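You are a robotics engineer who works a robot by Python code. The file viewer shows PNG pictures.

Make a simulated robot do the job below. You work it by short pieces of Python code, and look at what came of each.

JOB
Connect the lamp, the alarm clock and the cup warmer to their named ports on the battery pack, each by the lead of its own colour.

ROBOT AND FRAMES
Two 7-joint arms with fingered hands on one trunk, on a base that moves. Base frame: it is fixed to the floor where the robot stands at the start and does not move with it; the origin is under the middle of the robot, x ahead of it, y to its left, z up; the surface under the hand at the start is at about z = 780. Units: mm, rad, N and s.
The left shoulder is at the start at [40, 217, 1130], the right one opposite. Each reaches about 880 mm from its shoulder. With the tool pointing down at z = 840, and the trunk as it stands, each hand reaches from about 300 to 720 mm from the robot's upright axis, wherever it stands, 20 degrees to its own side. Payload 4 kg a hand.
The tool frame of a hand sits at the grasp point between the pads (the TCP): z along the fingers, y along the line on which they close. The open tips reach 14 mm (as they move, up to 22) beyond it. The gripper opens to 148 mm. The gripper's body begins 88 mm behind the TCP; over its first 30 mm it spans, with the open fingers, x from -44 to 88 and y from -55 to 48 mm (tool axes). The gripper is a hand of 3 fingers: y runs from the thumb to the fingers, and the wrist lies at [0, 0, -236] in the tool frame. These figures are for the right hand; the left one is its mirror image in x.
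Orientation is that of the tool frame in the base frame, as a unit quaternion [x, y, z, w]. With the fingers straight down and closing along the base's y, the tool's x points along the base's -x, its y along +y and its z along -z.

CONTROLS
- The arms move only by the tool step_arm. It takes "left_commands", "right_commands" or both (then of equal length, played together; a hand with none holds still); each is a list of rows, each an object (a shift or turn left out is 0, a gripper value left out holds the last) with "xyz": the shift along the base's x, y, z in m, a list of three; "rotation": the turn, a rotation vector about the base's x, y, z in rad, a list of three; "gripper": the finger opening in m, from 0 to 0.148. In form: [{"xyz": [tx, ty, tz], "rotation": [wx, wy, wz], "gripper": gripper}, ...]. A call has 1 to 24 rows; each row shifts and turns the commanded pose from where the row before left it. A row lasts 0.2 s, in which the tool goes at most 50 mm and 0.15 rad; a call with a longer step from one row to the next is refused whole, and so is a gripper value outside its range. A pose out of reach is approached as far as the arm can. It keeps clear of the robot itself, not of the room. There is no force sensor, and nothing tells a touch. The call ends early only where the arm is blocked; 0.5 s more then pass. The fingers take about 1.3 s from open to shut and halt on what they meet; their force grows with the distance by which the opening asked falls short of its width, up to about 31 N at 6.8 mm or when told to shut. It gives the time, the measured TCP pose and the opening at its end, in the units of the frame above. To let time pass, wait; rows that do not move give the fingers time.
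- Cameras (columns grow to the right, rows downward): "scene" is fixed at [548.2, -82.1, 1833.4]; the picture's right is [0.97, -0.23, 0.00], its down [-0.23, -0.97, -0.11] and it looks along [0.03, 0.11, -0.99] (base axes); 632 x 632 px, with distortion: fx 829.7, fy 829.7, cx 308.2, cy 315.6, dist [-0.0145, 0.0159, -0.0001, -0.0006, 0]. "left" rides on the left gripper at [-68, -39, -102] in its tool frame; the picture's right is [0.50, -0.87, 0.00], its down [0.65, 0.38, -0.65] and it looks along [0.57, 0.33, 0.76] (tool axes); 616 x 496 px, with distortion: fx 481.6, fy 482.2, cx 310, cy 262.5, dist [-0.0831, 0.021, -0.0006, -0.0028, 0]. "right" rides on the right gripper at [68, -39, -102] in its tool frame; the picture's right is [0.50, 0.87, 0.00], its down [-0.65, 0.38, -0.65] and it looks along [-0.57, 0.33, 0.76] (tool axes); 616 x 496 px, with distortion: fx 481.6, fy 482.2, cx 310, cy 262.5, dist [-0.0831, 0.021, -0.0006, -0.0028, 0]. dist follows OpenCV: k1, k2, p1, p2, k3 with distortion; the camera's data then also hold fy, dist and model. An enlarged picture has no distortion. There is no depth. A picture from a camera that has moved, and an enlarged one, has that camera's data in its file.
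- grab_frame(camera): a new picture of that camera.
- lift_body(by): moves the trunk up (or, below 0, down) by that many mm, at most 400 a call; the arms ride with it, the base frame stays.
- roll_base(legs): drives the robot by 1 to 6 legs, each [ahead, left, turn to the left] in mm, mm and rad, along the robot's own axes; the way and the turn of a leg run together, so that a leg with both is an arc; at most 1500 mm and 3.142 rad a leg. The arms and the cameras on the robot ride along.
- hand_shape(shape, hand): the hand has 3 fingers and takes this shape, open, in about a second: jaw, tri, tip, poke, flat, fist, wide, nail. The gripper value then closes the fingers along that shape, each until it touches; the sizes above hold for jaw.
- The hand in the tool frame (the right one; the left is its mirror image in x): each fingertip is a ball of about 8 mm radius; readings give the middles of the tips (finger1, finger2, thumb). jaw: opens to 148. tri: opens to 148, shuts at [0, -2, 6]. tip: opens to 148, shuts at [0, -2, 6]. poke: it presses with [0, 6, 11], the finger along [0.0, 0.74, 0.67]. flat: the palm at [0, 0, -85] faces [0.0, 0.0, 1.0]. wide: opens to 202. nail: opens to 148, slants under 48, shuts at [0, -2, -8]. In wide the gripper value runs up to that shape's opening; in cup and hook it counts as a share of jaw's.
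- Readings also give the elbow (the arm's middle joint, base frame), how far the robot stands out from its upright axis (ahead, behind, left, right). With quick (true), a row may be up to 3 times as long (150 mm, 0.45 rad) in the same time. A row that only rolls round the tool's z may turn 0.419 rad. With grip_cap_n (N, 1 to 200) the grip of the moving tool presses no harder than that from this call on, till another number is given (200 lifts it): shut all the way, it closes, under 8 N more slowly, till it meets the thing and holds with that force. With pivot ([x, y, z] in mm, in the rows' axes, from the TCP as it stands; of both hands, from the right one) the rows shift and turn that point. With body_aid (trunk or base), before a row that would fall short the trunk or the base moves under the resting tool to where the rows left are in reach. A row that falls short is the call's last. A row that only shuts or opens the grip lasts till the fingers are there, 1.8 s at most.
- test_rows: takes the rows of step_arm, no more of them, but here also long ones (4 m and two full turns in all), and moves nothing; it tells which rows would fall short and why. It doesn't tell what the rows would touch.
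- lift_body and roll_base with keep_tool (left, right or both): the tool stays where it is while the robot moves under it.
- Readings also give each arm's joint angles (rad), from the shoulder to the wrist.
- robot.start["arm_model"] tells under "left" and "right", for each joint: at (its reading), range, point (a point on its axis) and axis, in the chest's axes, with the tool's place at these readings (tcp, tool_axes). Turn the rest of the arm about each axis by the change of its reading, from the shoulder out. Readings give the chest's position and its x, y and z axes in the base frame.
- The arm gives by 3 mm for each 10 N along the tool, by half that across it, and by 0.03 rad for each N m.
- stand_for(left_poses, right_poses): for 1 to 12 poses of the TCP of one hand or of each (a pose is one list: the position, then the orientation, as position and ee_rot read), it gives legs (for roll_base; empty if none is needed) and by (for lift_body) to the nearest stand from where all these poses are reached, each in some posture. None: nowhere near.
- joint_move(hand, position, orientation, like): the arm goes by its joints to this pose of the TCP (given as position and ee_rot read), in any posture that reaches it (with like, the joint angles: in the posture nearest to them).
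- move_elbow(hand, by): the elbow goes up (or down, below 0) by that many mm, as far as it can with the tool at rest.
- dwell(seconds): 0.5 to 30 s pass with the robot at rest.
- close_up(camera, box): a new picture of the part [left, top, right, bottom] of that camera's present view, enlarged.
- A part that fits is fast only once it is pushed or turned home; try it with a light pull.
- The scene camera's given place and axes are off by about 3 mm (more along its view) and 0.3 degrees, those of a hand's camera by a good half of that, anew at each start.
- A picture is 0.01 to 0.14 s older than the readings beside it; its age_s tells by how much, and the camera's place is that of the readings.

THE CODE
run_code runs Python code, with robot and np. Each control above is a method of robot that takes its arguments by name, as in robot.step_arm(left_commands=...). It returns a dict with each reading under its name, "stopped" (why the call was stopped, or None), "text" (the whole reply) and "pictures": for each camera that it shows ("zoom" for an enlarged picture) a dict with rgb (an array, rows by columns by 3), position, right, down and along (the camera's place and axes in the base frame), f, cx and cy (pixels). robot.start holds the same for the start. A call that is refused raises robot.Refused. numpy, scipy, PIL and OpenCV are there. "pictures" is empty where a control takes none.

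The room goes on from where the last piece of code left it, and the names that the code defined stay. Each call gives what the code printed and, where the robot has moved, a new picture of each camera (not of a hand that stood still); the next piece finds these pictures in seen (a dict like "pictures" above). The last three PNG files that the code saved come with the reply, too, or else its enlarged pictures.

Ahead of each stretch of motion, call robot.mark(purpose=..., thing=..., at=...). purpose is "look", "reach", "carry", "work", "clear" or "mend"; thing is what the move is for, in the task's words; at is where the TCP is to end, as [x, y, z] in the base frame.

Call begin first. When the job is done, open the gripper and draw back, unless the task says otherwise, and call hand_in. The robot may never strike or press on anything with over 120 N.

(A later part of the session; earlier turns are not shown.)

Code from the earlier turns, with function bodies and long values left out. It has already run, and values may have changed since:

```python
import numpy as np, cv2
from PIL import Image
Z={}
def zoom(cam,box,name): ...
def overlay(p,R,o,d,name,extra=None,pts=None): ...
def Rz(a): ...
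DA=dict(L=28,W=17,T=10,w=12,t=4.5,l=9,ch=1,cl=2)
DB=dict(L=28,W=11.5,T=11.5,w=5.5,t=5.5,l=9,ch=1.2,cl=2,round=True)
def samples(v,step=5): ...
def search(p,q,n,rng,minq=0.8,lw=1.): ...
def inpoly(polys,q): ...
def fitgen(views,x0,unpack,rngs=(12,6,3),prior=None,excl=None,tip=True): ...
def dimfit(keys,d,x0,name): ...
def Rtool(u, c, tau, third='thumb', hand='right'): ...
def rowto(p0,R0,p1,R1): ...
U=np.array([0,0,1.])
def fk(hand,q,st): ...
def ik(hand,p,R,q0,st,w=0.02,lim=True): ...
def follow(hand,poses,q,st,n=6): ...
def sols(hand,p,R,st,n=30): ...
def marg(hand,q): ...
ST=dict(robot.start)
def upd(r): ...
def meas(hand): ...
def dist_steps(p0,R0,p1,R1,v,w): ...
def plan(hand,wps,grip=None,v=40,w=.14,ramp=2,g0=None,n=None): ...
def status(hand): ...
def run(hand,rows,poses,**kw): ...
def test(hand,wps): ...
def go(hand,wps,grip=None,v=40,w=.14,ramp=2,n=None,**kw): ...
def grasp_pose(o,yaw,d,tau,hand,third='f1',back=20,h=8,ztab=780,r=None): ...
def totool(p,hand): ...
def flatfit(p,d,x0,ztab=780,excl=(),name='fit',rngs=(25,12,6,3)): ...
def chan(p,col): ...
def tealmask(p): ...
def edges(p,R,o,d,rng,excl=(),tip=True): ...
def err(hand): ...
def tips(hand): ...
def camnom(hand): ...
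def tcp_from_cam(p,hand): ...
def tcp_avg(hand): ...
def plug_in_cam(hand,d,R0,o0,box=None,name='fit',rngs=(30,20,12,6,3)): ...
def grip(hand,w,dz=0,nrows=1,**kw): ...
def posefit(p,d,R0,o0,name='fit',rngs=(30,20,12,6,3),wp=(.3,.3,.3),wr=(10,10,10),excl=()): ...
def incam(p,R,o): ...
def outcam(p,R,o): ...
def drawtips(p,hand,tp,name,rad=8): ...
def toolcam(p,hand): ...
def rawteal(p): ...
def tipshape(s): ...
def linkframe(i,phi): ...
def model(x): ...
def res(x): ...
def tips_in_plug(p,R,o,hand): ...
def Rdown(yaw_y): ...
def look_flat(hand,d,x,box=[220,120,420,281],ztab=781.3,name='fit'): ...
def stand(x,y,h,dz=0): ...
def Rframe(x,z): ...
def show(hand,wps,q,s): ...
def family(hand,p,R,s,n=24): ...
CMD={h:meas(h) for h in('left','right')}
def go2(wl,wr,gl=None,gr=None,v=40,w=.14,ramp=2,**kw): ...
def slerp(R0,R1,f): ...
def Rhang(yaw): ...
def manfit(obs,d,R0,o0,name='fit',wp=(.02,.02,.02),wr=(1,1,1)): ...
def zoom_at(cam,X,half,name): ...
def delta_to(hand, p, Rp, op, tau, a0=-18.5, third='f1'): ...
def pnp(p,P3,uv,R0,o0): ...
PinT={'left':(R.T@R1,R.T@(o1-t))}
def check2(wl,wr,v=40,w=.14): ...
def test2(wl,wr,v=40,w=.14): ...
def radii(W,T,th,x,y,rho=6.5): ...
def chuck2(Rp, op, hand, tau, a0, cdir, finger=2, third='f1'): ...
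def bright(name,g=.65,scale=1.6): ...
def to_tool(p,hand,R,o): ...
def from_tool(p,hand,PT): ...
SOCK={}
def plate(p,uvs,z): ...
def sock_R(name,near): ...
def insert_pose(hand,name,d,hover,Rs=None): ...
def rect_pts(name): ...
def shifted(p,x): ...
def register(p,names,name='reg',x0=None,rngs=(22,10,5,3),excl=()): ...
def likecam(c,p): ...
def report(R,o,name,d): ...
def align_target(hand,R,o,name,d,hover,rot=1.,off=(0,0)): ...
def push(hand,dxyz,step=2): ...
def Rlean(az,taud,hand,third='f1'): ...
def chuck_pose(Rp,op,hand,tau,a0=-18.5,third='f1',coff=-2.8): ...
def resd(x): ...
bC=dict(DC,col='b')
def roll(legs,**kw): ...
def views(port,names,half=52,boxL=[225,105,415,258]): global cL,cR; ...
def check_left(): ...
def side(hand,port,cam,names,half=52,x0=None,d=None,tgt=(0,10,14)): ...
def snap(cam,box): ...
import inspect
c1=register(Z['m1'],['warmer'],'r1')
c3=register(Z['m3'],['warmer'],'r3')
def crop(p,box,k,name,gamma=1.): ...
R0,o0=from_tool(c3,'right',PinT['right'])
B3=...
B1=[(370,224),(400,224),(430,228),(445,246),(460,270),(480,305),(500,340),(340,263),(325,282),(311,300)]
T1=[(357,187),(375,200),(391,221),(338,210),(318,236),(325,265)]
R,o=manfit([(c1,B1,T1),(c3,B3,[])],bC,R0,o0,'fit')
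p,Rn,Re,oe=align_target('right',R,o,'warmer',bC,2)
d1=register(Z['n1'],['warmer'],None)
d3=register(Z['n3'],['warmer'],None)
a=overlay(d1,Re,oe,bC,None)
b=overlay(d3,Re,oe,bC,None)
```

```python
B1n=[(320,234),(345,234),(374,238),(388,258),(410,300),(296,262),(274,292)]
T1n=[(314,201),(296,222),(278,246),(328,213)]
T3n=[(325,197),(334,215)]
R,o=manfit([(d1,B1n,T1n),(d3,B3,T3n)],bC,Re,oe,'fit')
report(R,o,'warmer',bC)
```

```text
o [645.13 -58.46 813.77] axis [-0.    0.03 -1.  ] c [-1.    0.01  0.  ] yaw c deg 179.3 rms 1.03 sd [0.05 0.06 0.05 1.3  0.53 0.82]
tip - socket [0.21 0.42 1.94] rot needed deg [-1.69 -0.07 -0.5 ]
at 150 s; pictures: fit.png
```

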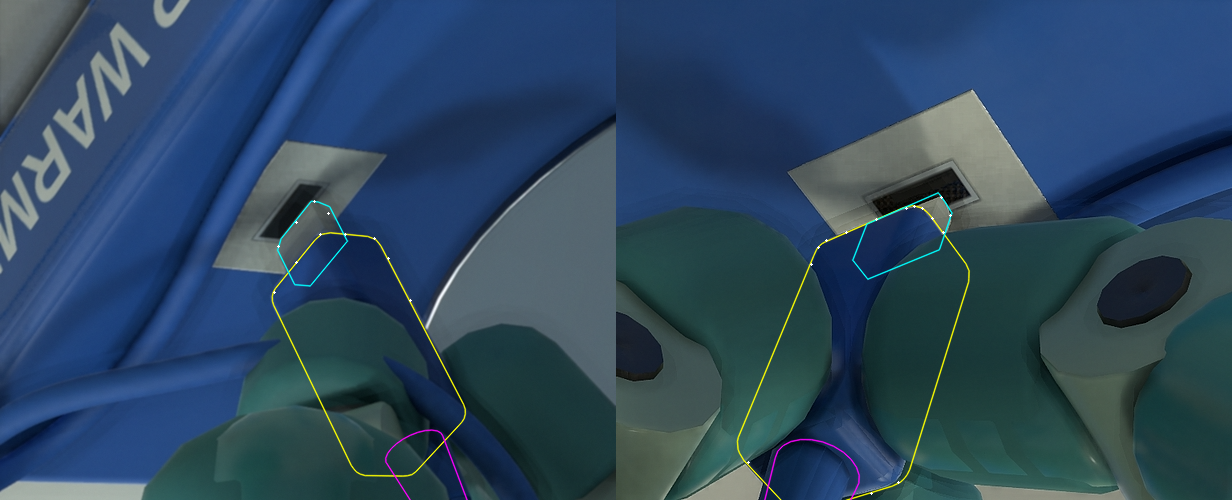

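```python
robot.mark(purpose='work',thing='press blue small plug into the cup warmer socket',at=[float(x) for x in CMD['right'][0]+[0,0,-13]])
p=CMD['right'][0]
go('right',[(p+[-.2,-.4,-1.5],None),(p+[-.2,-.4,-7],None)],v=2,ramp=0);status('right')
z1=zoom_at('left',SOCK['warmer']+[0,0,10],60,'n1')
z3=zoom('right',[235,90,425,243],'n3')
```

```text
right pos [643.1 -64.7 838.7] err [2.06 1.55 2.56] rot err [ 4.12 -2.73 -3.71] mrad w 9.5 tips [[7.4, 3.9, 4.3], [-8.9, 7.1, 5.1], [0.3, -11.3, 5.2]] 
  q [1.471, 0.077, -1.639, 1.23, -1.888, 1.365, 0.314] elbow [499.4, -383.5, 1093.6] t 151.6
right pos [643.1 -64.7 838.7] err [2.06 1.55 2.56] rot err [ 4.12 -2.73 -3.71] mrad w 9.5 tips [[7.4, 3.9, 4.3], [-8.9, 7.1, 5.1], [0.3, -11.3, 5.2]] 
  q [1.471, 0.077, -1.639, 1.23, -1.888, 1.365, 0.314] elbow [499.4, -383.5, 1093.6] t 151.6
n3 (500, 616, 3) {'position': array([ 707.7, -140.1,  919. ]), 'right': array([-0.58, -0.77, -0.27]), 'down': array([-0.62,  0.2 ,  0.76]), 'along': array([-0.53,  0.61, -0.59]), 'f': 1539.0, 'cx': 241.6, 'cy': 560.9, 'age_s': 0.033}
at 152 s; pictures: scene, right, n1.png, n3.png
```

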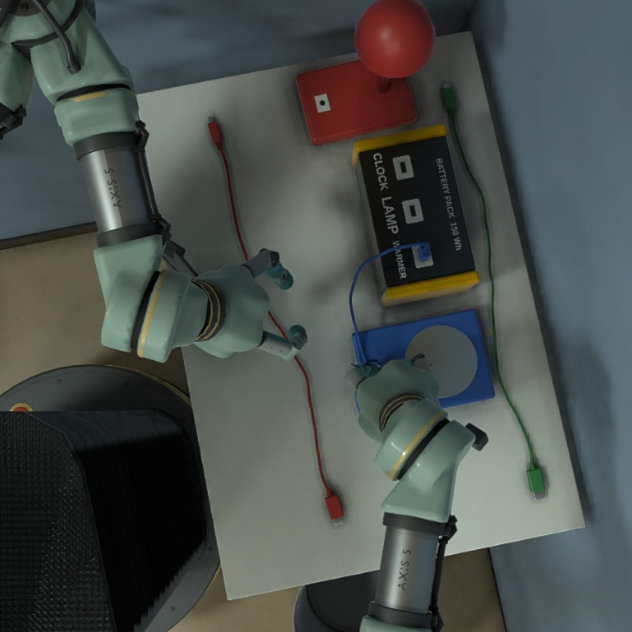

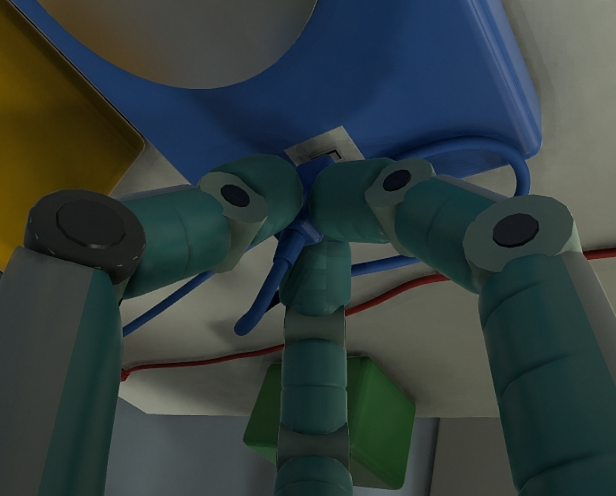

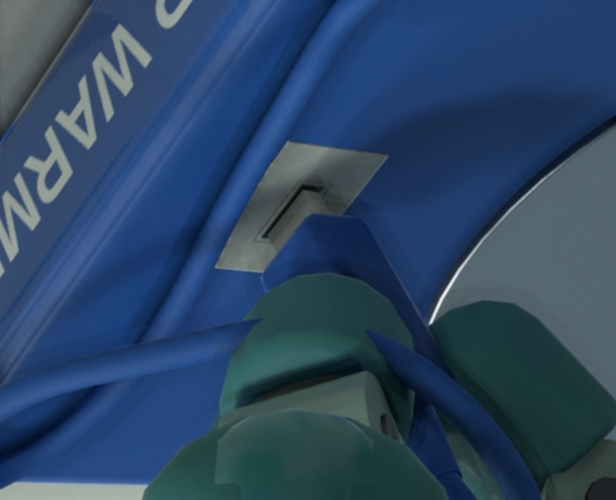

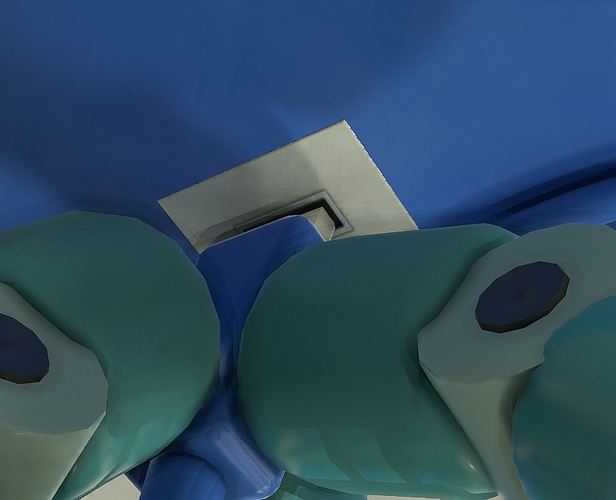

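```python
d1=register(Z['n1'],['warmer'],None);d3=register(Z['n3'],['warmer'],None)
crop(Z['n1'],(230,150,450,330),4,'c1',.7);crop(Z['n3'],(170,170,370,330),4,'c3',.7)
a=overlay(d1,R,o+[-.2,-.4,-3],bC,None);b=overlay(d3,R,o+[-.2,-.4,-3],bC,None)
Image.fromarray(np.hstack([a,b[:a.shape[0]]]) if a.shape[0]<=b.shape[0] else np.hstack([a[:b.shape[0]],b])).save('ov.png')
```

```text
reg [-1.43  0.7  -1.54  2.66  1.12 -1.09] n 38 med 0.6976836309072993
reg [-1.58  2.24 -1.81  1.16 -0.81  3.04] n 35 med 0.6689044285008761
at 152 s; pictures: c1.png, c3.png, ov.png
```

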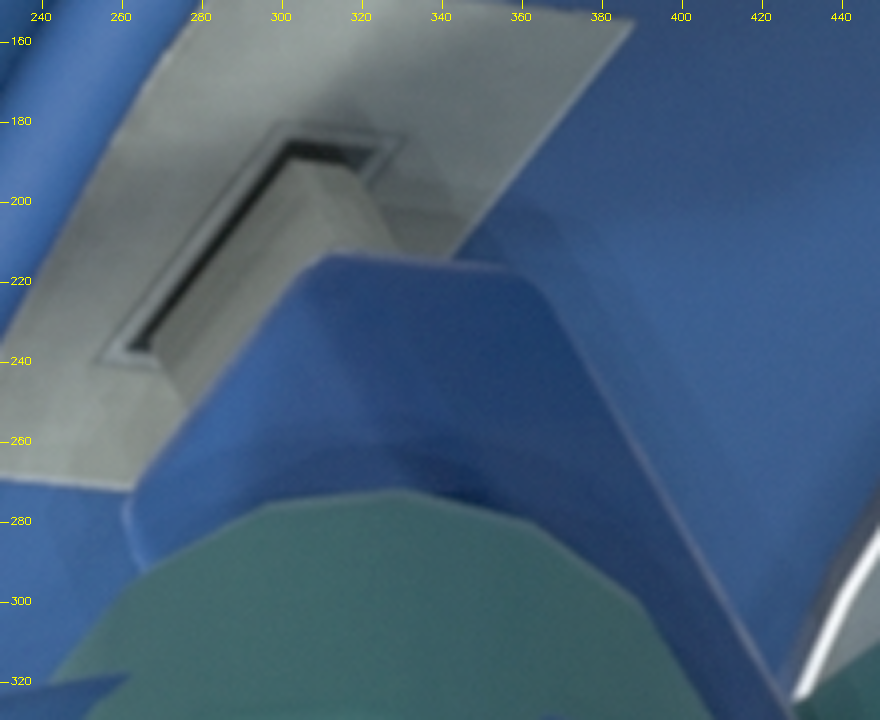

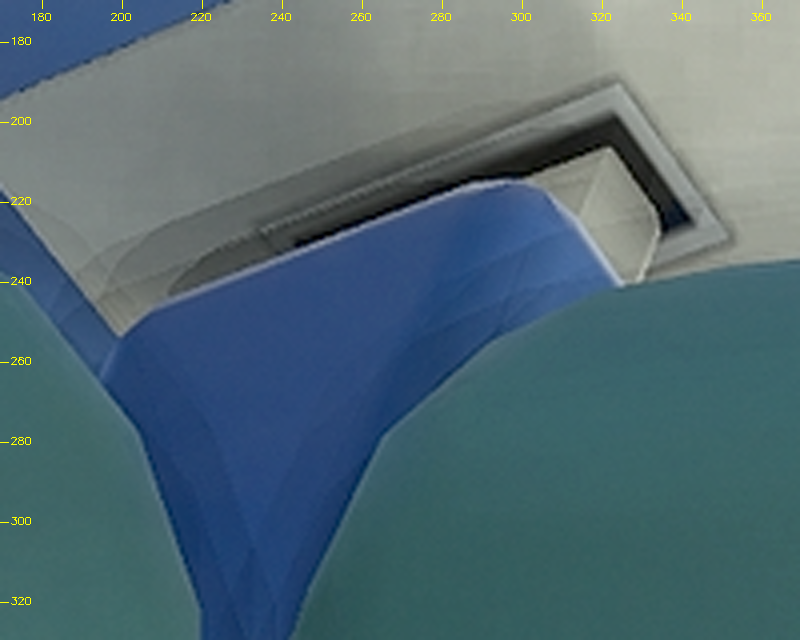

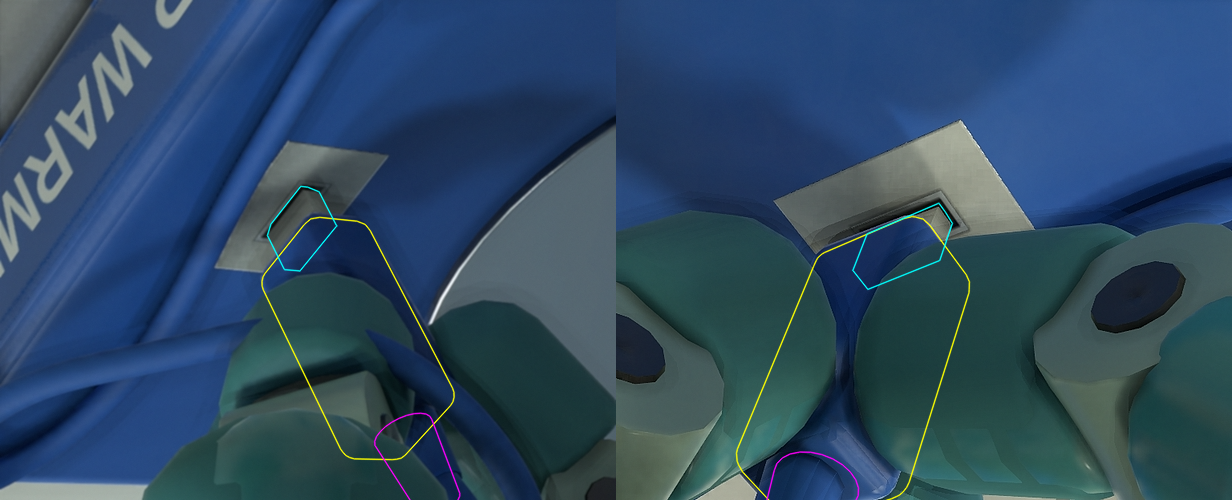

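```python
p=CMD['right'][0]
go('right',[(p+[0,0,-5],None)],v=1.7,ramp=0,grip=0,grip_cap_n=15);status('right')
z1=zoom_at('left',SOCK['warmer']+[0,0,10],60,'n1')
z3=zoom('right',[235,90,425,243],'n3')
```

```text
right pos [644.9 -65.4 835.7] err [3.86 0.85 4.56] rot err [ 5.77 -3.79 -3.89] mrad w 9.6 tips [[5.4, 3.7, 3.4], [-8.9, 7.1, 5.1], [0.3, -11.3, 5.2]] 
  q [1.466, 0.077, -1.641, 1.227, -1.89, 1.36, 0.314] elbow [503.5, -381.6, 1092.4] t 152.5
right pos [644.9 -65.4 835.7] err [3.86 0.85 4.56] rot err [ 5.77 -3.79 -3.89] mrad w 9.6 tips [[5.4, 3.7, 3.4], [-8.9, 7.1, 5.1], [0.3, -11.3, 5.2]] 
  q [1.466, 0.077, -1.641, 1.227, -1.89, 1.36, 0.314] elbow [503.5, -381.6, 1092.4] t 152.5
n3 (500, 616, 3) {'position': array([ 706.8, -140.7,  916.4]), 'right': array([-0.58, -0.77, -0.27]), 'down': array([-0.62,  0.2 ,  0.76]), 'along': array([-0.53,  0.61, -0.59]), 'f': 1539.0, 'cx': 241.6, 'cy': 560.9, 'age_s': 0.016}
at 152 s; pictures: scene, n1.png, n3.png
```

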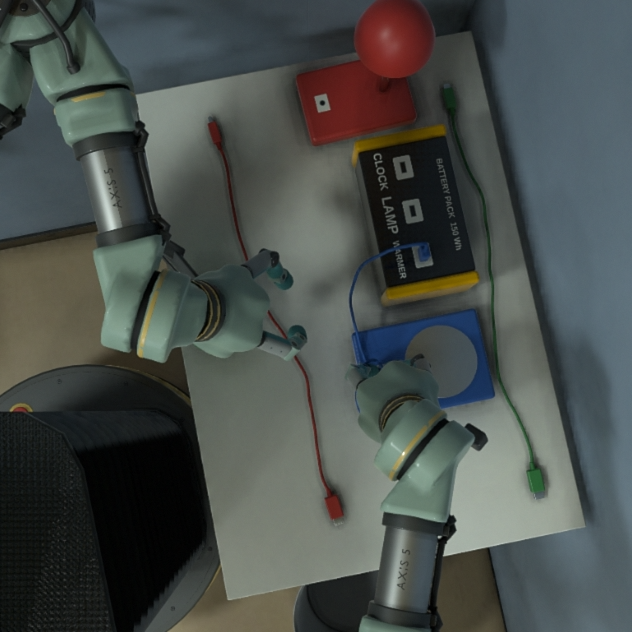

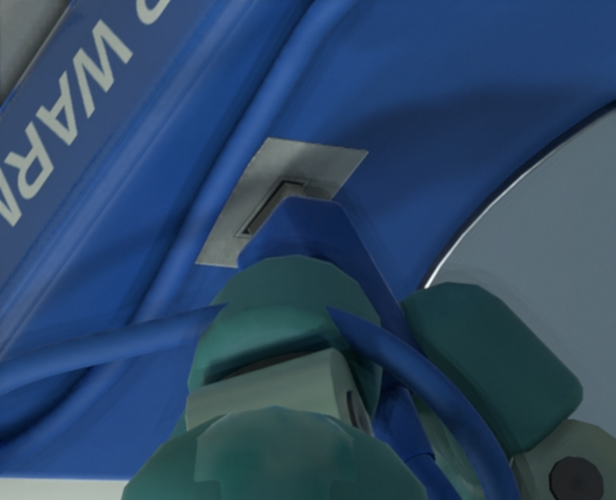

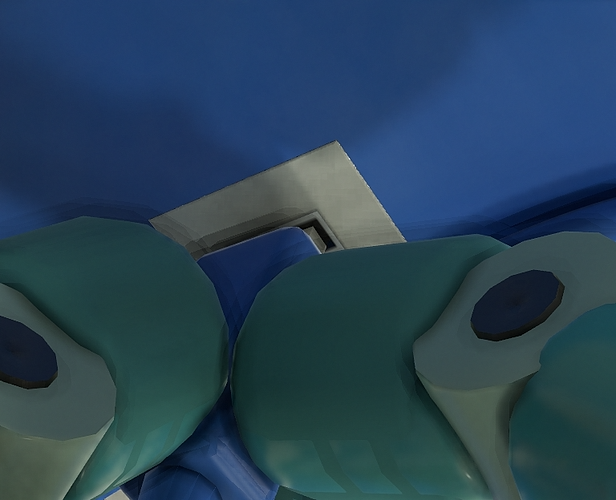

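```python
d1=register(Z['n1'],['warmer'],None);d3=register(Z['n3'],['warmer'],None)
B1n=[(288,197),(310,198),(335,202),(350,225),(380,280),(405,330),(262,228),(240,256)]
B3n=[(200,258),(230,247),(260,236),(290,227),(302,230),(318,250),(128,493)]
R2,o2=manfit([(d1,B1n,[]),(d3,B3n,[])],bC,R,o+[0,0,-5],'fit')
report(R2,o2,'warmer',bC)
```

```text
reg [-0.11  1.56 -0.46  1.72  0.33  0.07] n 37 med 0.6131092851188652
reg [-0.66  2.25 -1.81  0.28 -0.3   3.28] n 30 med 0.7506618146459731
o [645.14 -58.46 808.78] axis [ 0.05  0.02 -1.  ] c [-1.    0.05 -0.05] yaw c deg 177.2 rms 0.8 sd [0.07 0.1  0.09 2.01 1.27 0.86]
tip - socket [ 0.55  0.32 -3.05] rot needed deg [-0.94  2.78  1.56]
at 152 s; pictures: fit.png
```

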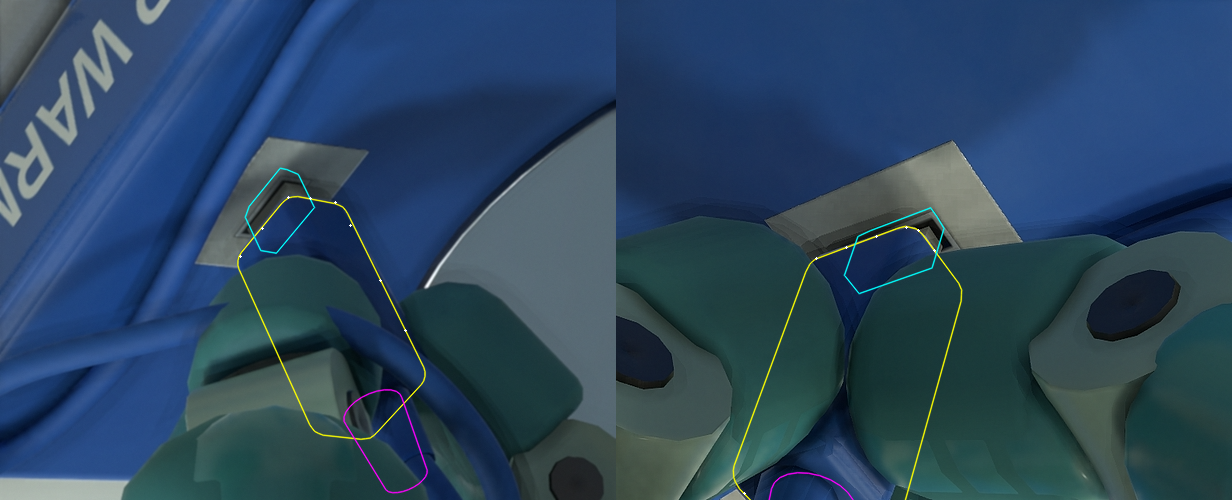

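```python
p=CMD['right'][0]
go('right',[(p+[0,0,-6],None)],v=1.5,ramp=0,grip=0,grip_cap_n=20);status('right')
z1=zoom_at('left',SOCK['warmer']+[0,0,10],60,'n1')
z3=zoom('right',[235,90,425,243],'n3')
```

```text
right pos [644.4 -64.7 831.1] err [3.36 1.55 5.96] rot err [ 5.77 -3.79 -3.89] mrad w 10.2 tips [[5.4, 3.7, 3.4], [-8.9, 7.1, 5.1], [-0.1, -10.3, 4.8]] 
  q [1.459, 0.075, -1.644, 1.222, -1.892, 1.354, 0.312] elbow [501.4, -386.6, 1089.6] t 153.5
right pos [644.4 -64.7 831.1] err [3.36 1.55 5.96] rot err [ 5.77 -3.79 -3.89] mrad w 10.2 tips [[5.4, 3.7, 3.4], [-8.9, 7.1, 5.1], [-0.1, -10.3, 4.8]] 
  q [1.459, 0.075, -1.644, 1.222, -1.892, 1.354, 0.312] elbow [501.4, -386.6, 1089.6] t 153.5
n3 (500, 616, 3) {'position': array([ 707.4, -142.2,  912.7]), 'right': array([-0.58, -0.77, -0.27]), 'down': array([-0.62,  0.2 ,  0.76]), 'along': array([-0.53,  0.61, -0.59]), 'f': 1539.0, 'cx': 241.6, 'cy': 560.9, 'age_s': 0.031}
at 154 s; pictures: scene, right, n1.png, n3.png
```

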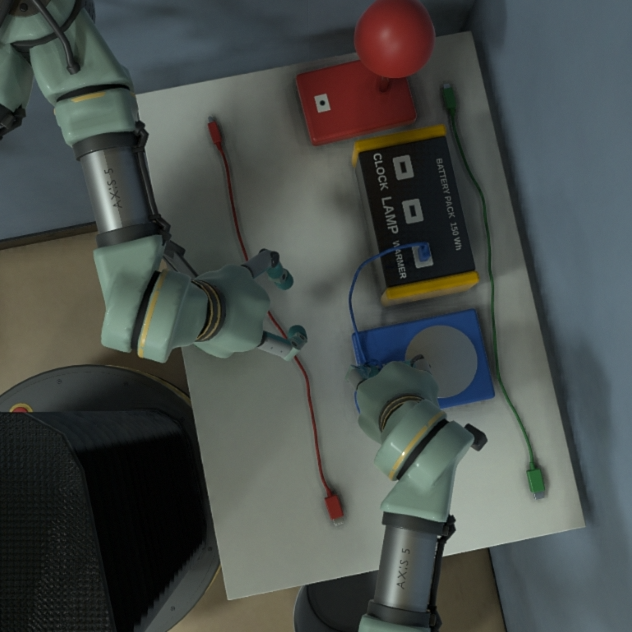

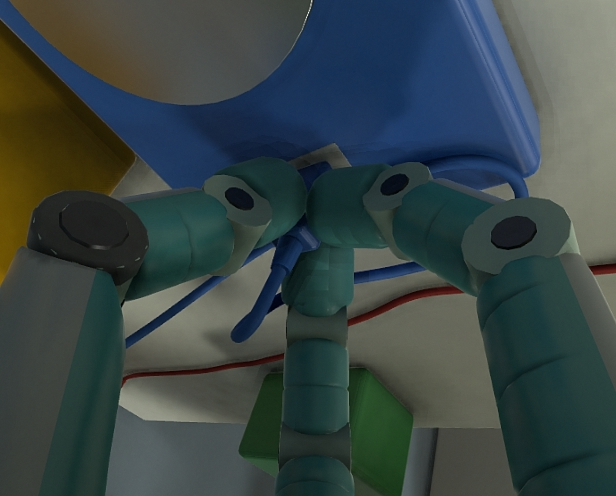

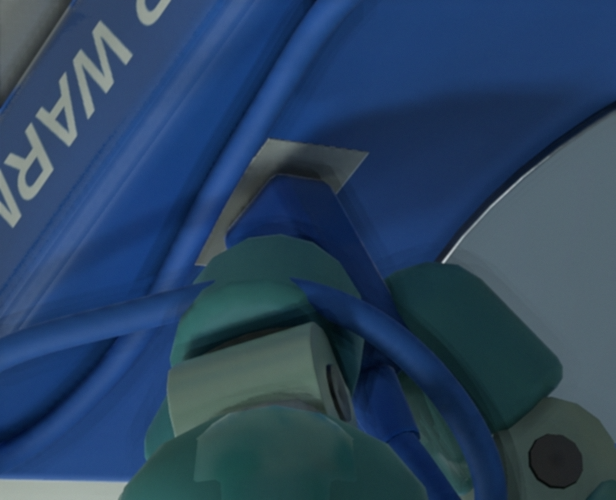

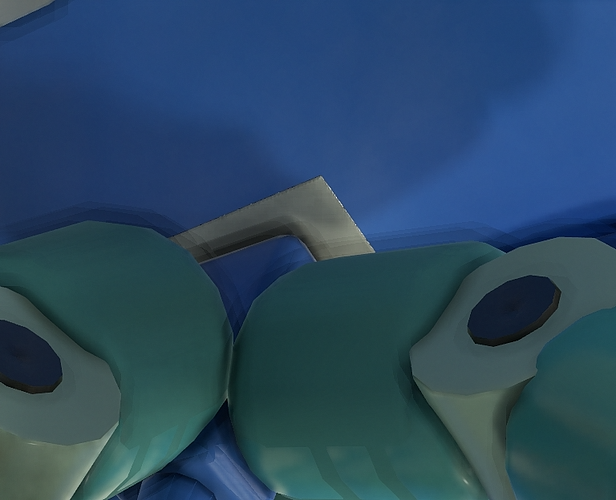

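```python
d1=likecam(d1,Z['n1']);d1=register(d1,['warmer'],None,x0=np.zeros(6),rngs=(6,4,3));d3=register(Z['n3'],['warmer'],None)
B1n=[(277,175),(300,177),(326,182),(340,205),(365,255),(388,305),(252,205),(227,235)]
B3n=[(200,263),(230,254),(260,243),(284,236),(298,239),(316,261)]
R3,o3=manfit([(d1,B1n,[]),(d3,B3n,[])],bC,R2,o2+[0,0,-3.5],'fit')
report(R3,o3,'warmer',bC)
```

```text
reg [ 0.38 -0.2  -0.23  0.54 -0.08 -0.35] n 16 med 0.38707910089110287
reg [0.57 0.79 1.4  1.31 0.16 0.19] n 14 med 0.2587982824265378
o [645.38 -58.41 805.27] axis [ 0.1  -0.   -0.99] c [-0.99  0.08 -0.1 ] yaw c deg 175.5 rms 0.73 sd [0.07 0.18 0.14 1.97 2.55 2.24]
tip - socket [ 1.16  0.26 -6.52] rot needed deg [-0.11  5.95  3.26]
at 154 s; pictures: fit.png
```

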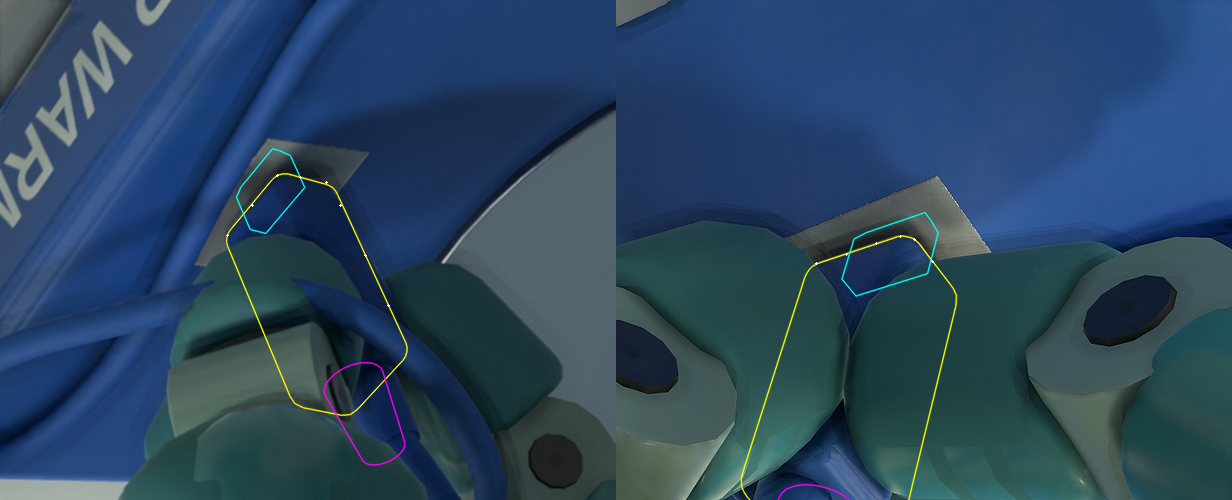

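```python
prev=Z['n1'];box=None
push('right',np.array([0,0,-2.]),step=1);status('right')
za=zoom_at('left',SOCK['warmer']+[0,0,10],60,'na')
robot.mark(purpose='work',thing='light pull on blue small plug',at=[float(x) for x in CMD['right'][0]+[0,0,10]])
push('right',np.array([0,0,10.]),step=2.5);status('right')
zb=zoom_at('left',SOCK['warmer']+[0,0,10],60,'nb')
Image.fromarray(np.hstack([prev['rgb'][100:400,150:450],za['rgb'][100:400,150:450],zb['rgb'][100:400,150:450]])).save('cmp.png')
```

```text
right pos [643.5 -65.4 829.9] err [2.46 0.85 6.76] rot err [ 7.43 -4.86 -4.07] mrad w 10.2 tips [[5.4, 4.0, 1.9], [-8.9, 7.1, 5.1], [-0.1, -10.3, 4.8]] 
  q [1.457, 0.075, -1.644, 1.22, -1.894, 1.353, 0.311] elbow [498.4, -386.4, 1089.7] t 154.2
right pos [643.5 -65.4 829.9] err [2.46 0.85 6.76] rot err [ 7.43 -4.86 -4.07] mrad w 10.2 tips [[5.4, 4.0, 1.9], [-8.9, 7.1, 5.1], [-0.1, -10.3, 4.8]] 
  q [1.457, 0.075, -1.644, 1.22, -1.894, 1.353, 0.311] elbow [498.4, -386.4, 1089.7] t 154.2
right pos [643.9 -67.7 830.6] err [ 2.86 -1.45 -2.54] rot err [ 0.62 -0.31 -5.01] mrad w 9.5 tips [[5.2, 3.9, 3.2], [-8.0, 7.3, 4.8], [-0.1, -10.3, 4.8]] 
  q [1.461, 0.077, -1.646, 1.225, -1.892, 1.358, 0.316] elbow [502.0, -384.2, 1089.7] t 155.4
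right pos [643.9 -67.7 830.6] err [ 2.86 -1.45 -2.54] rot err [ 0.62 -0.31 -5.01] mrad w 9.5 tips [[5.2, 3.9, 3.2], [-8.0, 7.3, 4.8], [-0.1, -10.3, 4.8]] 
  q [1.461, 0.077, -1.646, 1.225, -1.892, 1.358, 0.316] elbow [502.0, -384.2, 1089.7] t 155.4
at 155 s; pictures: scene, na.png, nb.png, cmp.png
```

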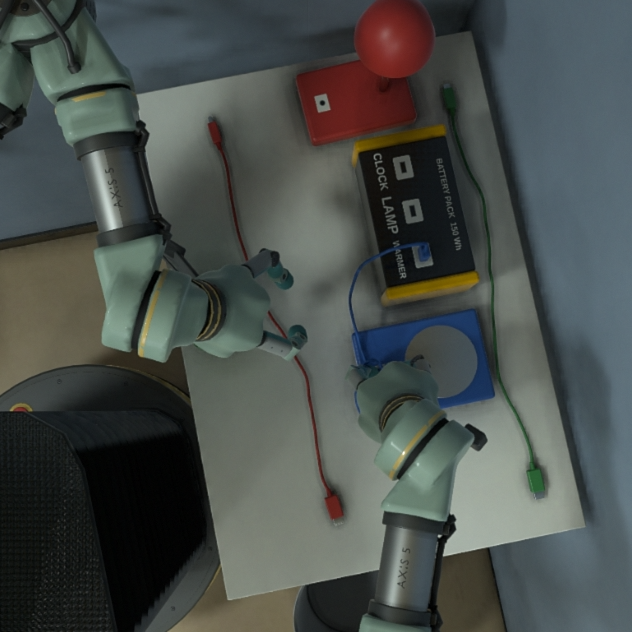

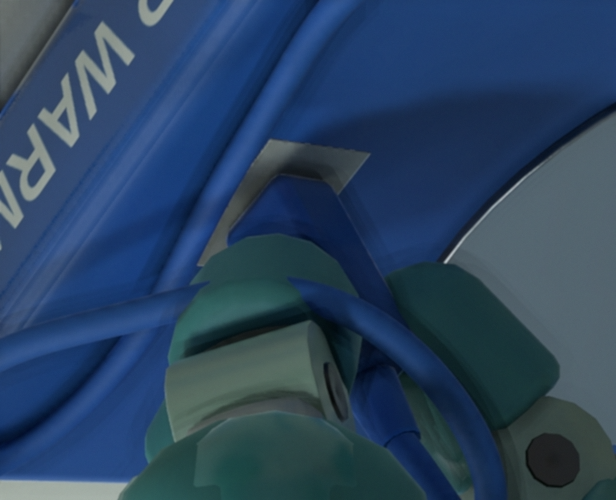

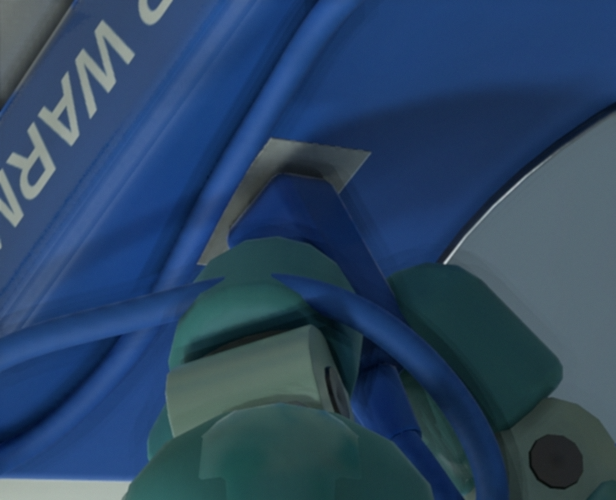

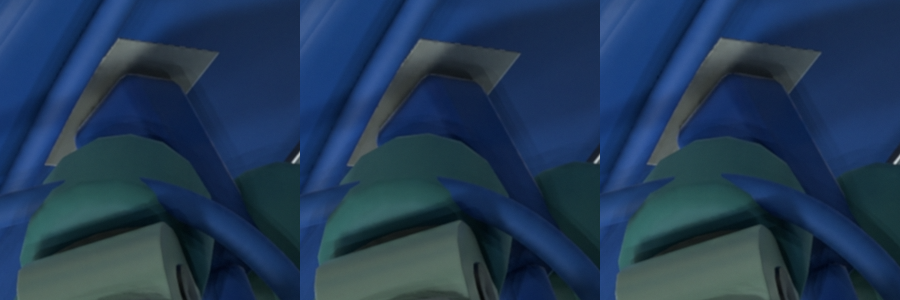

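```python
zoom('scene',[180,100,380,300],'s1');zoom('scene',[260,400,420,560],'s2')
```

```text
s1 (632, 632, 3) {'position': array([ 548.2,  -82.1, 1833.4]), 'right': array([ 0.97, -0.23,  0.  ]), 'down': array([-0.23, -0.97, -0.11]), 'along': array([ 0.03,  0.11, -0.99]), 'f': 2618.5, 'cx': 404.9, 'cy': 681.0, 'age_s': 0.046}
s2 (632, 632, 3) {'position': array([ 548.2,  -82.1, 1833.4]), 'right': array([ 0.97, -0.23,  0.  ]), 'down': array([-0.23, -0.97, -0.11]), 'along': array([ 0.03,  0.11, -0.99]), 'f': 3269.1, 'cx': 190.2, 'cy': -332.6, 'age_s': 0.046}
at 155 s; pictures: s1.png, s2.png
```

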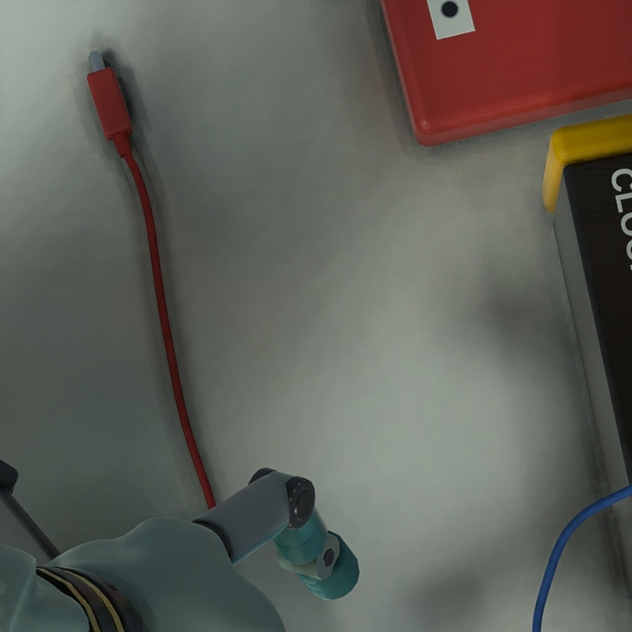

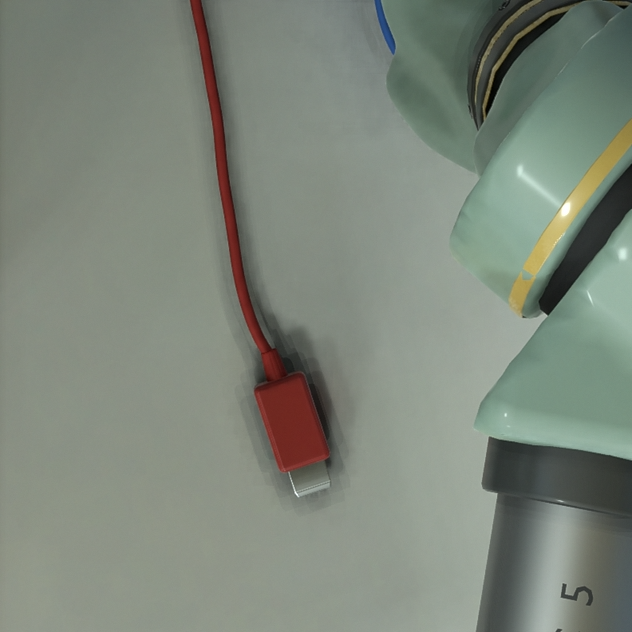

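```python
p,Rr=CMD['right']
robot.mark(purpose='clear',thing='blue small plug',at=[float(x) for x in p+[0,-5,30]])
grip('right',40,dz=-2)
go('right',[(p+[0,-5,30],None)],v=12,ramp=1)
za=zoom_at('left',SOCK['warmer']+[0,0,25],130,'na')
```

```text
right pos [643.6 -64.5 829.2] err [ 2.56  1.75 -1.94] rot err [ 3.52  0.   -3.25] mrad w 39.6 tips [[23.1, 12.4, 5.1], [-22.6, 14.2, 4.9], [-0.2, -28.0, 5.6]] 
  q [1.459, 0.075, -1.644, 1.225, -1.892, 1.354, 0.316] elbow [500.1, -385.2, 1089.0] t 156.5
right pos [643.  -69.2 861.4] err [ 1.96  2.05 -1.74] rot err [ 3.52  0.   -3.25] mrad w 40.8 tips [[24.0, 14.0, 6.4], [-25.0, 13.9, 5.9], [-0.2, -28.0, 5.6]] 
  q [1.515, 0.096, -1.63, 1.262, -1.869, 1.398, 0.318] elbow [502.5, -393.3, 1110.3] t 157.9
at 158 s; pictures: scene, right, na.png
```

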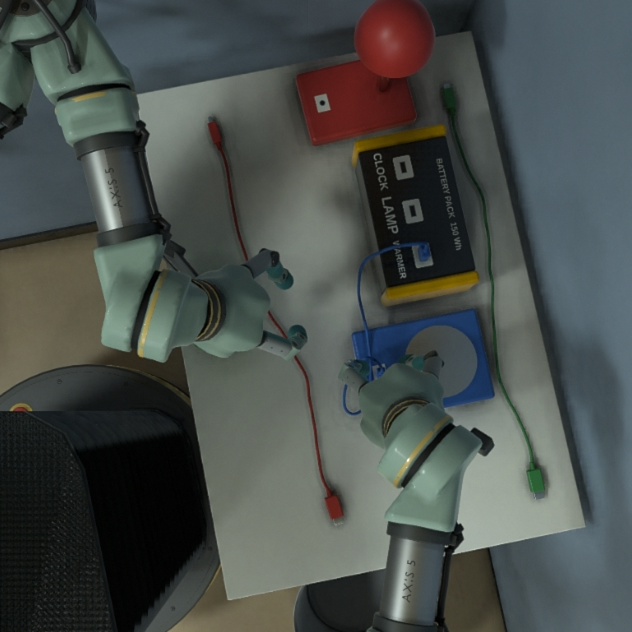

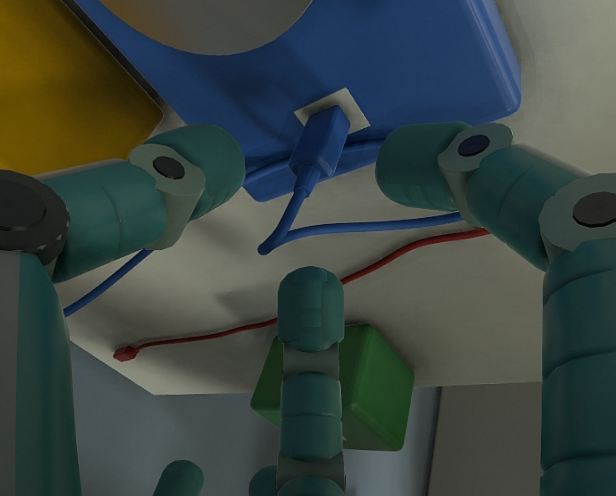

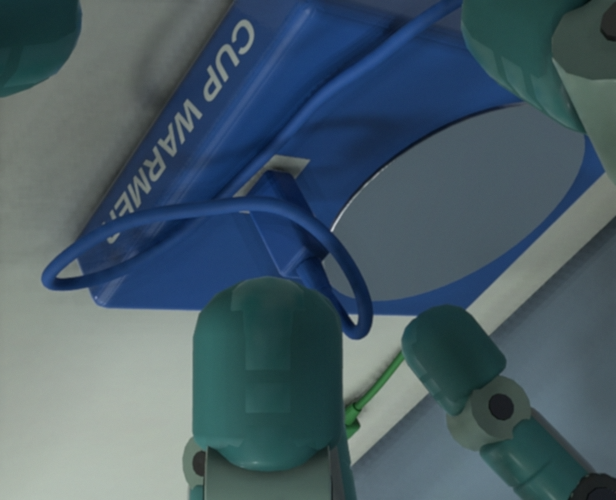

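```python
rA=dict(DA,col='r');rB=dict(DB,col='r')
s2=zoom('scene',[290,460,380,550],'s2')
xA=flatfit(s2,rA,[553,-219.5,-1.48,780],ztab=780,name='fit');print(xA)
ctr=np.array([xA[0],xA[1]])-14*np.array([np.cos(xA[2]),np.sin(xA[2])])
Rp=Rdown(xA[2]-np.pi/2);pp=np.r_[ctr,0]+4*Rp[:,1];print(pp)
qr=np.array(ST['right_joint angles']);ql=np.array(ST['left_joint angles'])
RU=Rframe(U,[np.cos(.1),np.sin(.1),0])
wr=[(CMD['right'][0]+[0,-20,35],CMD['right'][1]),(pp+[0,0,840],Rp),(pp+[0,0,777],Rp),(pp+[0,0,900],Rp),(np.array([565,-165,1130]),slerp(Rp,RU,.55)),(np.array([565,-150,1345]),RU)]
show('right',wr,qr,ST)
RL=Rlean(170,63,'left')
wl=[(np.array([480,-100,880]),RL),(np.array([565,-150,842]),RL)]
show('left',wl,ql,ST)
```

```text
s2 (632, 632, 3) {'position': array([ 548.2,  -82.1, 1833.4]), 'right': array([ 0.97, -0.23,  0.  ]), 'down': array([-0.23, -0.97, -0.11]), 'along': array([ 0.03,  0.11, -0.99]), 'f': 5810.4, 'cx': 127.7, 'cy': -1011.5, 'age_s': 0.017}
fit [ 553.22 -219.04   -1.48  779.61] med res 1.0168568398174216 n 123
[ 553.22 -219.04   -1.48  779.61]
[ 548.02 -205.44    0.  ]
   [641.04 -91.25 898.14] q [ 1.57  0.15 -1.62  1.31 -1.83  1.45  0.29] e 0.0 elbow [ 502.13 -409.94 1132.54] marg 0.56
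   [ 548.02 -205.44  840.  ] q [ 1.6   0.32 -1.8   1.8  -2.07  1.61  0.91] e 0.0 elbow [ 492.3  -472.13 1137.49] marg 0.71
   [ 548.02 -205.44  777.  ] q [ 1.49  0.31 -1.85  1.74 -2.15  1.53  0.94] e 0.0 elbow [ 491.74 -466.41 1094.98] marg 0.71
   [ 548.02 -205.44  900.  ] q [ 1.71  0.33 -1.75  1.81 -1.98  1.69  0.86] e 0.0 elbow [ 488.69 -475.22 1177.42] marg 0.7
   [ 565 -165 1130] q [ 2.41 -0.   -1.9   2.01 -2.23  1.86  0.51] e 0.0 elbow [ 386.72 -353.32 1398.39] marg 0.4
   [ 565 -150 1345] q [ 2.81  0.16 -2.    2.19 -2.65  1.57  0.13] e 0.0 elbow [ 268.51 -414.04 1472.98] marg 0.16
   [ 480 -100  880] q [ 1.68  0.4  -1.88  2.49  1.55 -1.82  0.46] e 0.0 elbow [ 481.56  166.68 1161.53] marg 0.02
   [ 565 -150  842] q [ 1.55  0.33 -1.83  2.1   1.45 -1.68  0.13] e 0.0 elbow [ 490.66  139.08 1115.07] marg 0.41
at 158 s; pictures: s2.png, fit.png
```

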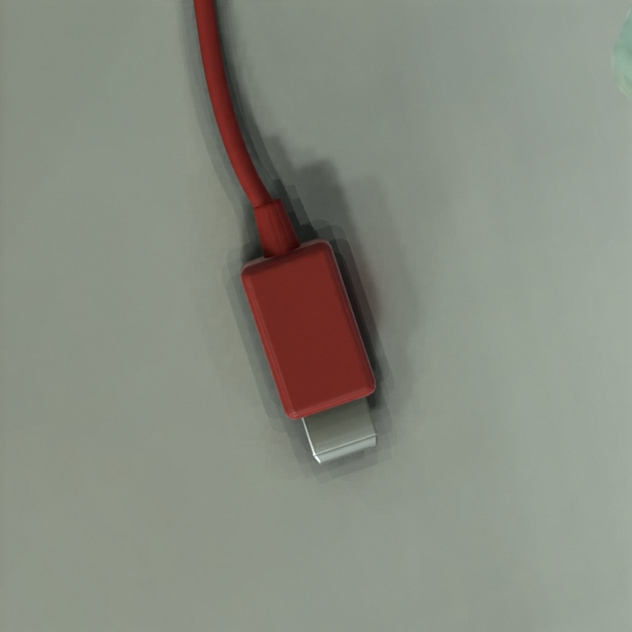

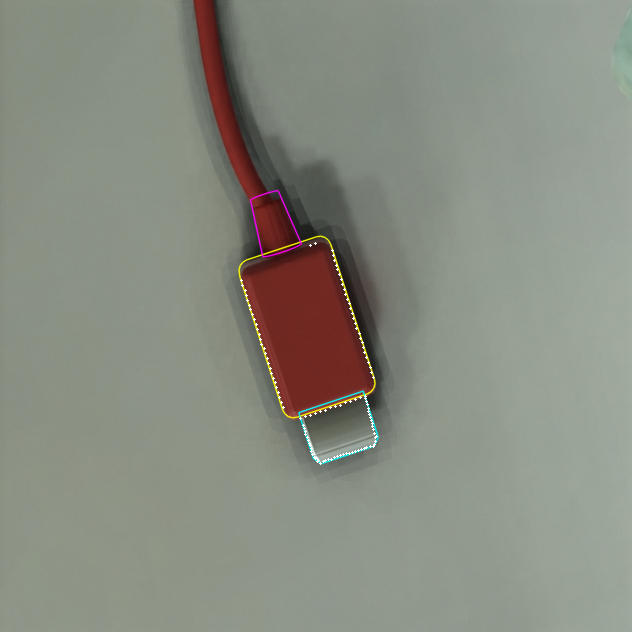

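```python
robot.mark(purpose='reach',thing='red lead, large plug',at=[float(pp[0]),float(pp[1]),777.])
p,Rr=CMD['right']
go('right',[(p+[0,-15,35],Rr),(pp+[10,25,885],slerp(Rr,Rp,.8)),(pp+[0,0,850],Rp)])
upd(robot.hand_shape(shape='nail',hand='right'))
go('right',[(pp+[0,0,803],Rp)],grip=38,n=7)
robot.dwell(seconds=.5);status('right')
x=look_flat('right',rA,xA.copy());print(x)
```

```text
right pos [ 549.9 -203.6  848.9] err [ 1.88  1.84 -1.1 ] rot err [ 5.78 -2.58  1.45] mrad w 40.8 tips [[24.0, 14.0, 6.4], [-25.0, 13.9, 5.9], [-0.2, -28.0, 5.6]] 
  q [1.628, 0.323, -1.798, 1.817, -2.054, 1.611, 0.923] elbow [490.7, -477.0, 1145.4] t 160.0
right pos [ 549.3 -204.3  802.6] err [ 1.28  1.14 -0.4 ] rot err [ 5.78 -2.58  1.45] mrad w 51.8 tips [[26.2, 14.4, -8.1], [-25.9, 14.9, -8.3], [0.1, -33.9, -3.7]] 
  q [1.543, 0.311, -1.836, 1.784, -2.119, 1.55, 0.948] elbow [492.4, -473.6, 1117.6] t 163.0
right pos [ 549.3 -204.3  802.6] err [ 1.28  1.14 -0.4 ] rot err [ 5.78 -2.58  1.45] mrad w 51.8 tips [[26.2, 14.4, -8.1], [-25.9, 14.9, -8.3], [0.1, -33.9, -3.7]] 
  q [1.543, 0.311, -1.836, 1.784, -2.119, 1.55, 0.948] elbow [492.4, -473.6, 1117.6] t 163.0
fit [ 554.6  -221.55   -1.48  781.81] med res 0.3904473363396903 n 191
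[[  7.44 -16.92  24.1 ]
 [-44.66 -17.19  24.49]
 [-18.46  31.5   19.88]]
[ 554.6  -221.55   -1.48  781.81]
at 164 s; pictures: scene, right, fit.png
```

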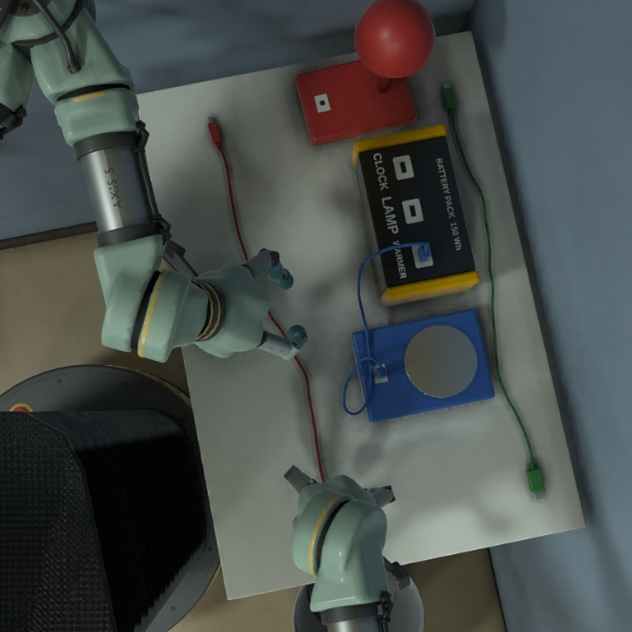

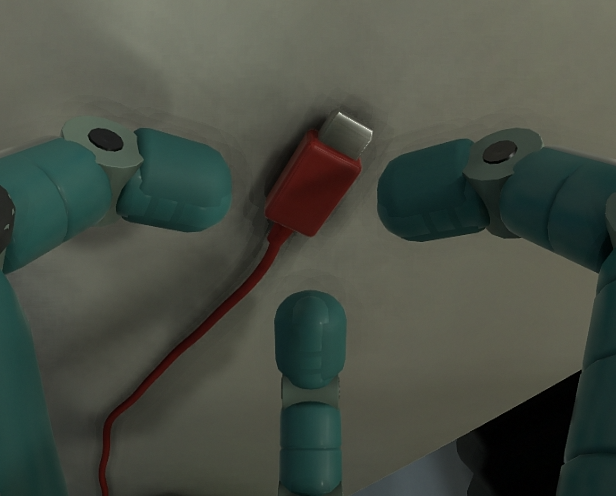

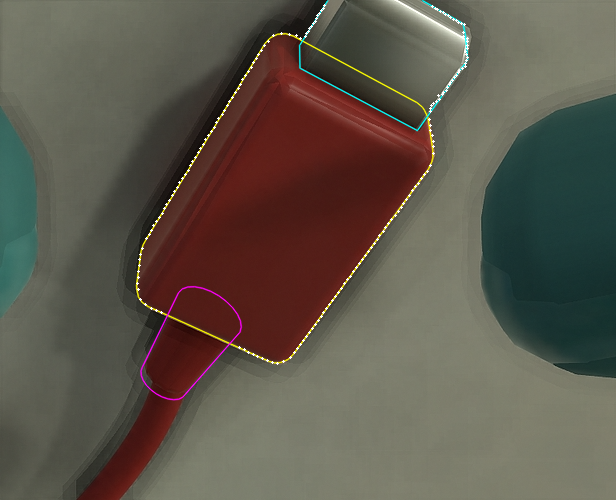

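```python
Rpl=Rz(x[2]);d=Rpl@np.array([4.6,-3.8,0])
pt=CMD['right'][0]+d;pt[2]=776.5
go('right',[(pt+[0,0,12],Rp),(pt,Rp)],v=10,ramp=1)
grip('right',0,grip_cap_n=5);upd(robot.dwell(seconds=.5));status('right')
robot.mark(purpose='carry',thing='red lead, lifted so that its other plug hangs',at=[565.,-150.,1345.])
go('right',[(pt+[0,3,32],Rp)],v=8,ramp=0)
zoom('right',[200,100,440,293],'g')
```

```text
right pos [ 546.8 -208.8  778.9] err [2.13 1.57 2.4 ] rot err [ 5.77 -2.58  2.8 ] mrad w 39.0 tips [[24.0, 12.6, -9.2], [-23.5, 13.0, -9.2], [-0.1, -27.2, -8.1]] 
  q [1.499, 0.318, -1.855, 1.777, -2.155, 1.518, 0.962] elbow [490.3, -473.3, 1097.7] t 164.8
right pos [ 547.7 -207.7  779.4] err [3.03 2.67 2.9 ] rot err [ 2.95 -2.7  -0.03] mrad w 27.5 tips [[18.4, 9.3, -8.9], [-16.8, 10.5, -8.7], [0.0, -21.2, -8.4]] 
  q [1.501, 0.312, -1.859, 1.773, -2.155, 1.524, 0.962] elbow [493.3, -471.9, 1098.3] t 165.6
right pos [ 547.7 -209.   778.2] err [3.03 1.37 1.7 ] rot err [ 0.12 -2.83 -0.03] mrad w 24.5 tips [[14.5, 7.9, -9.4], [-13.2, 8.7, -9.7], [-0.6, -20.3, -10.2]] 
  q [1.499, 0.311, -1.861, 1.772, -2.157, 1.524, 0.962] elbow [492.4, -466.9, 1097.4] t 166.1
right pos [ 545.6 -206.4  806.8] err [ 0.93  0.97 -1.7 ] rot err [-2.83 -0.12 -0.03] mrad w 21.9 tips [[15.0, 9.0, -8.6], [-13.4, 8.7, -9.1], [0.7, -21.1, -9.0]] 
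  q [1.553, 0.314, -1.836, 1.801, -2.117, 1.564, 0.955] elbow [492.1, -471.8, 1117.5] t 167.5
g (500, 616, 3) {'position': array([ 590.9, -269.3,  908.8]), 'right': array([-0.82, -0.57, -0.  ]), 'down': array([-0.43,  0.62,  0.65]), 'along': array([-0.37,  0.54, -0.76]), 'f': 1218.4, 'cx': 280.8, 'cy': 420.0, 'age_s': 0.047}
at 168 s; pictures: scene, right, g.png
```

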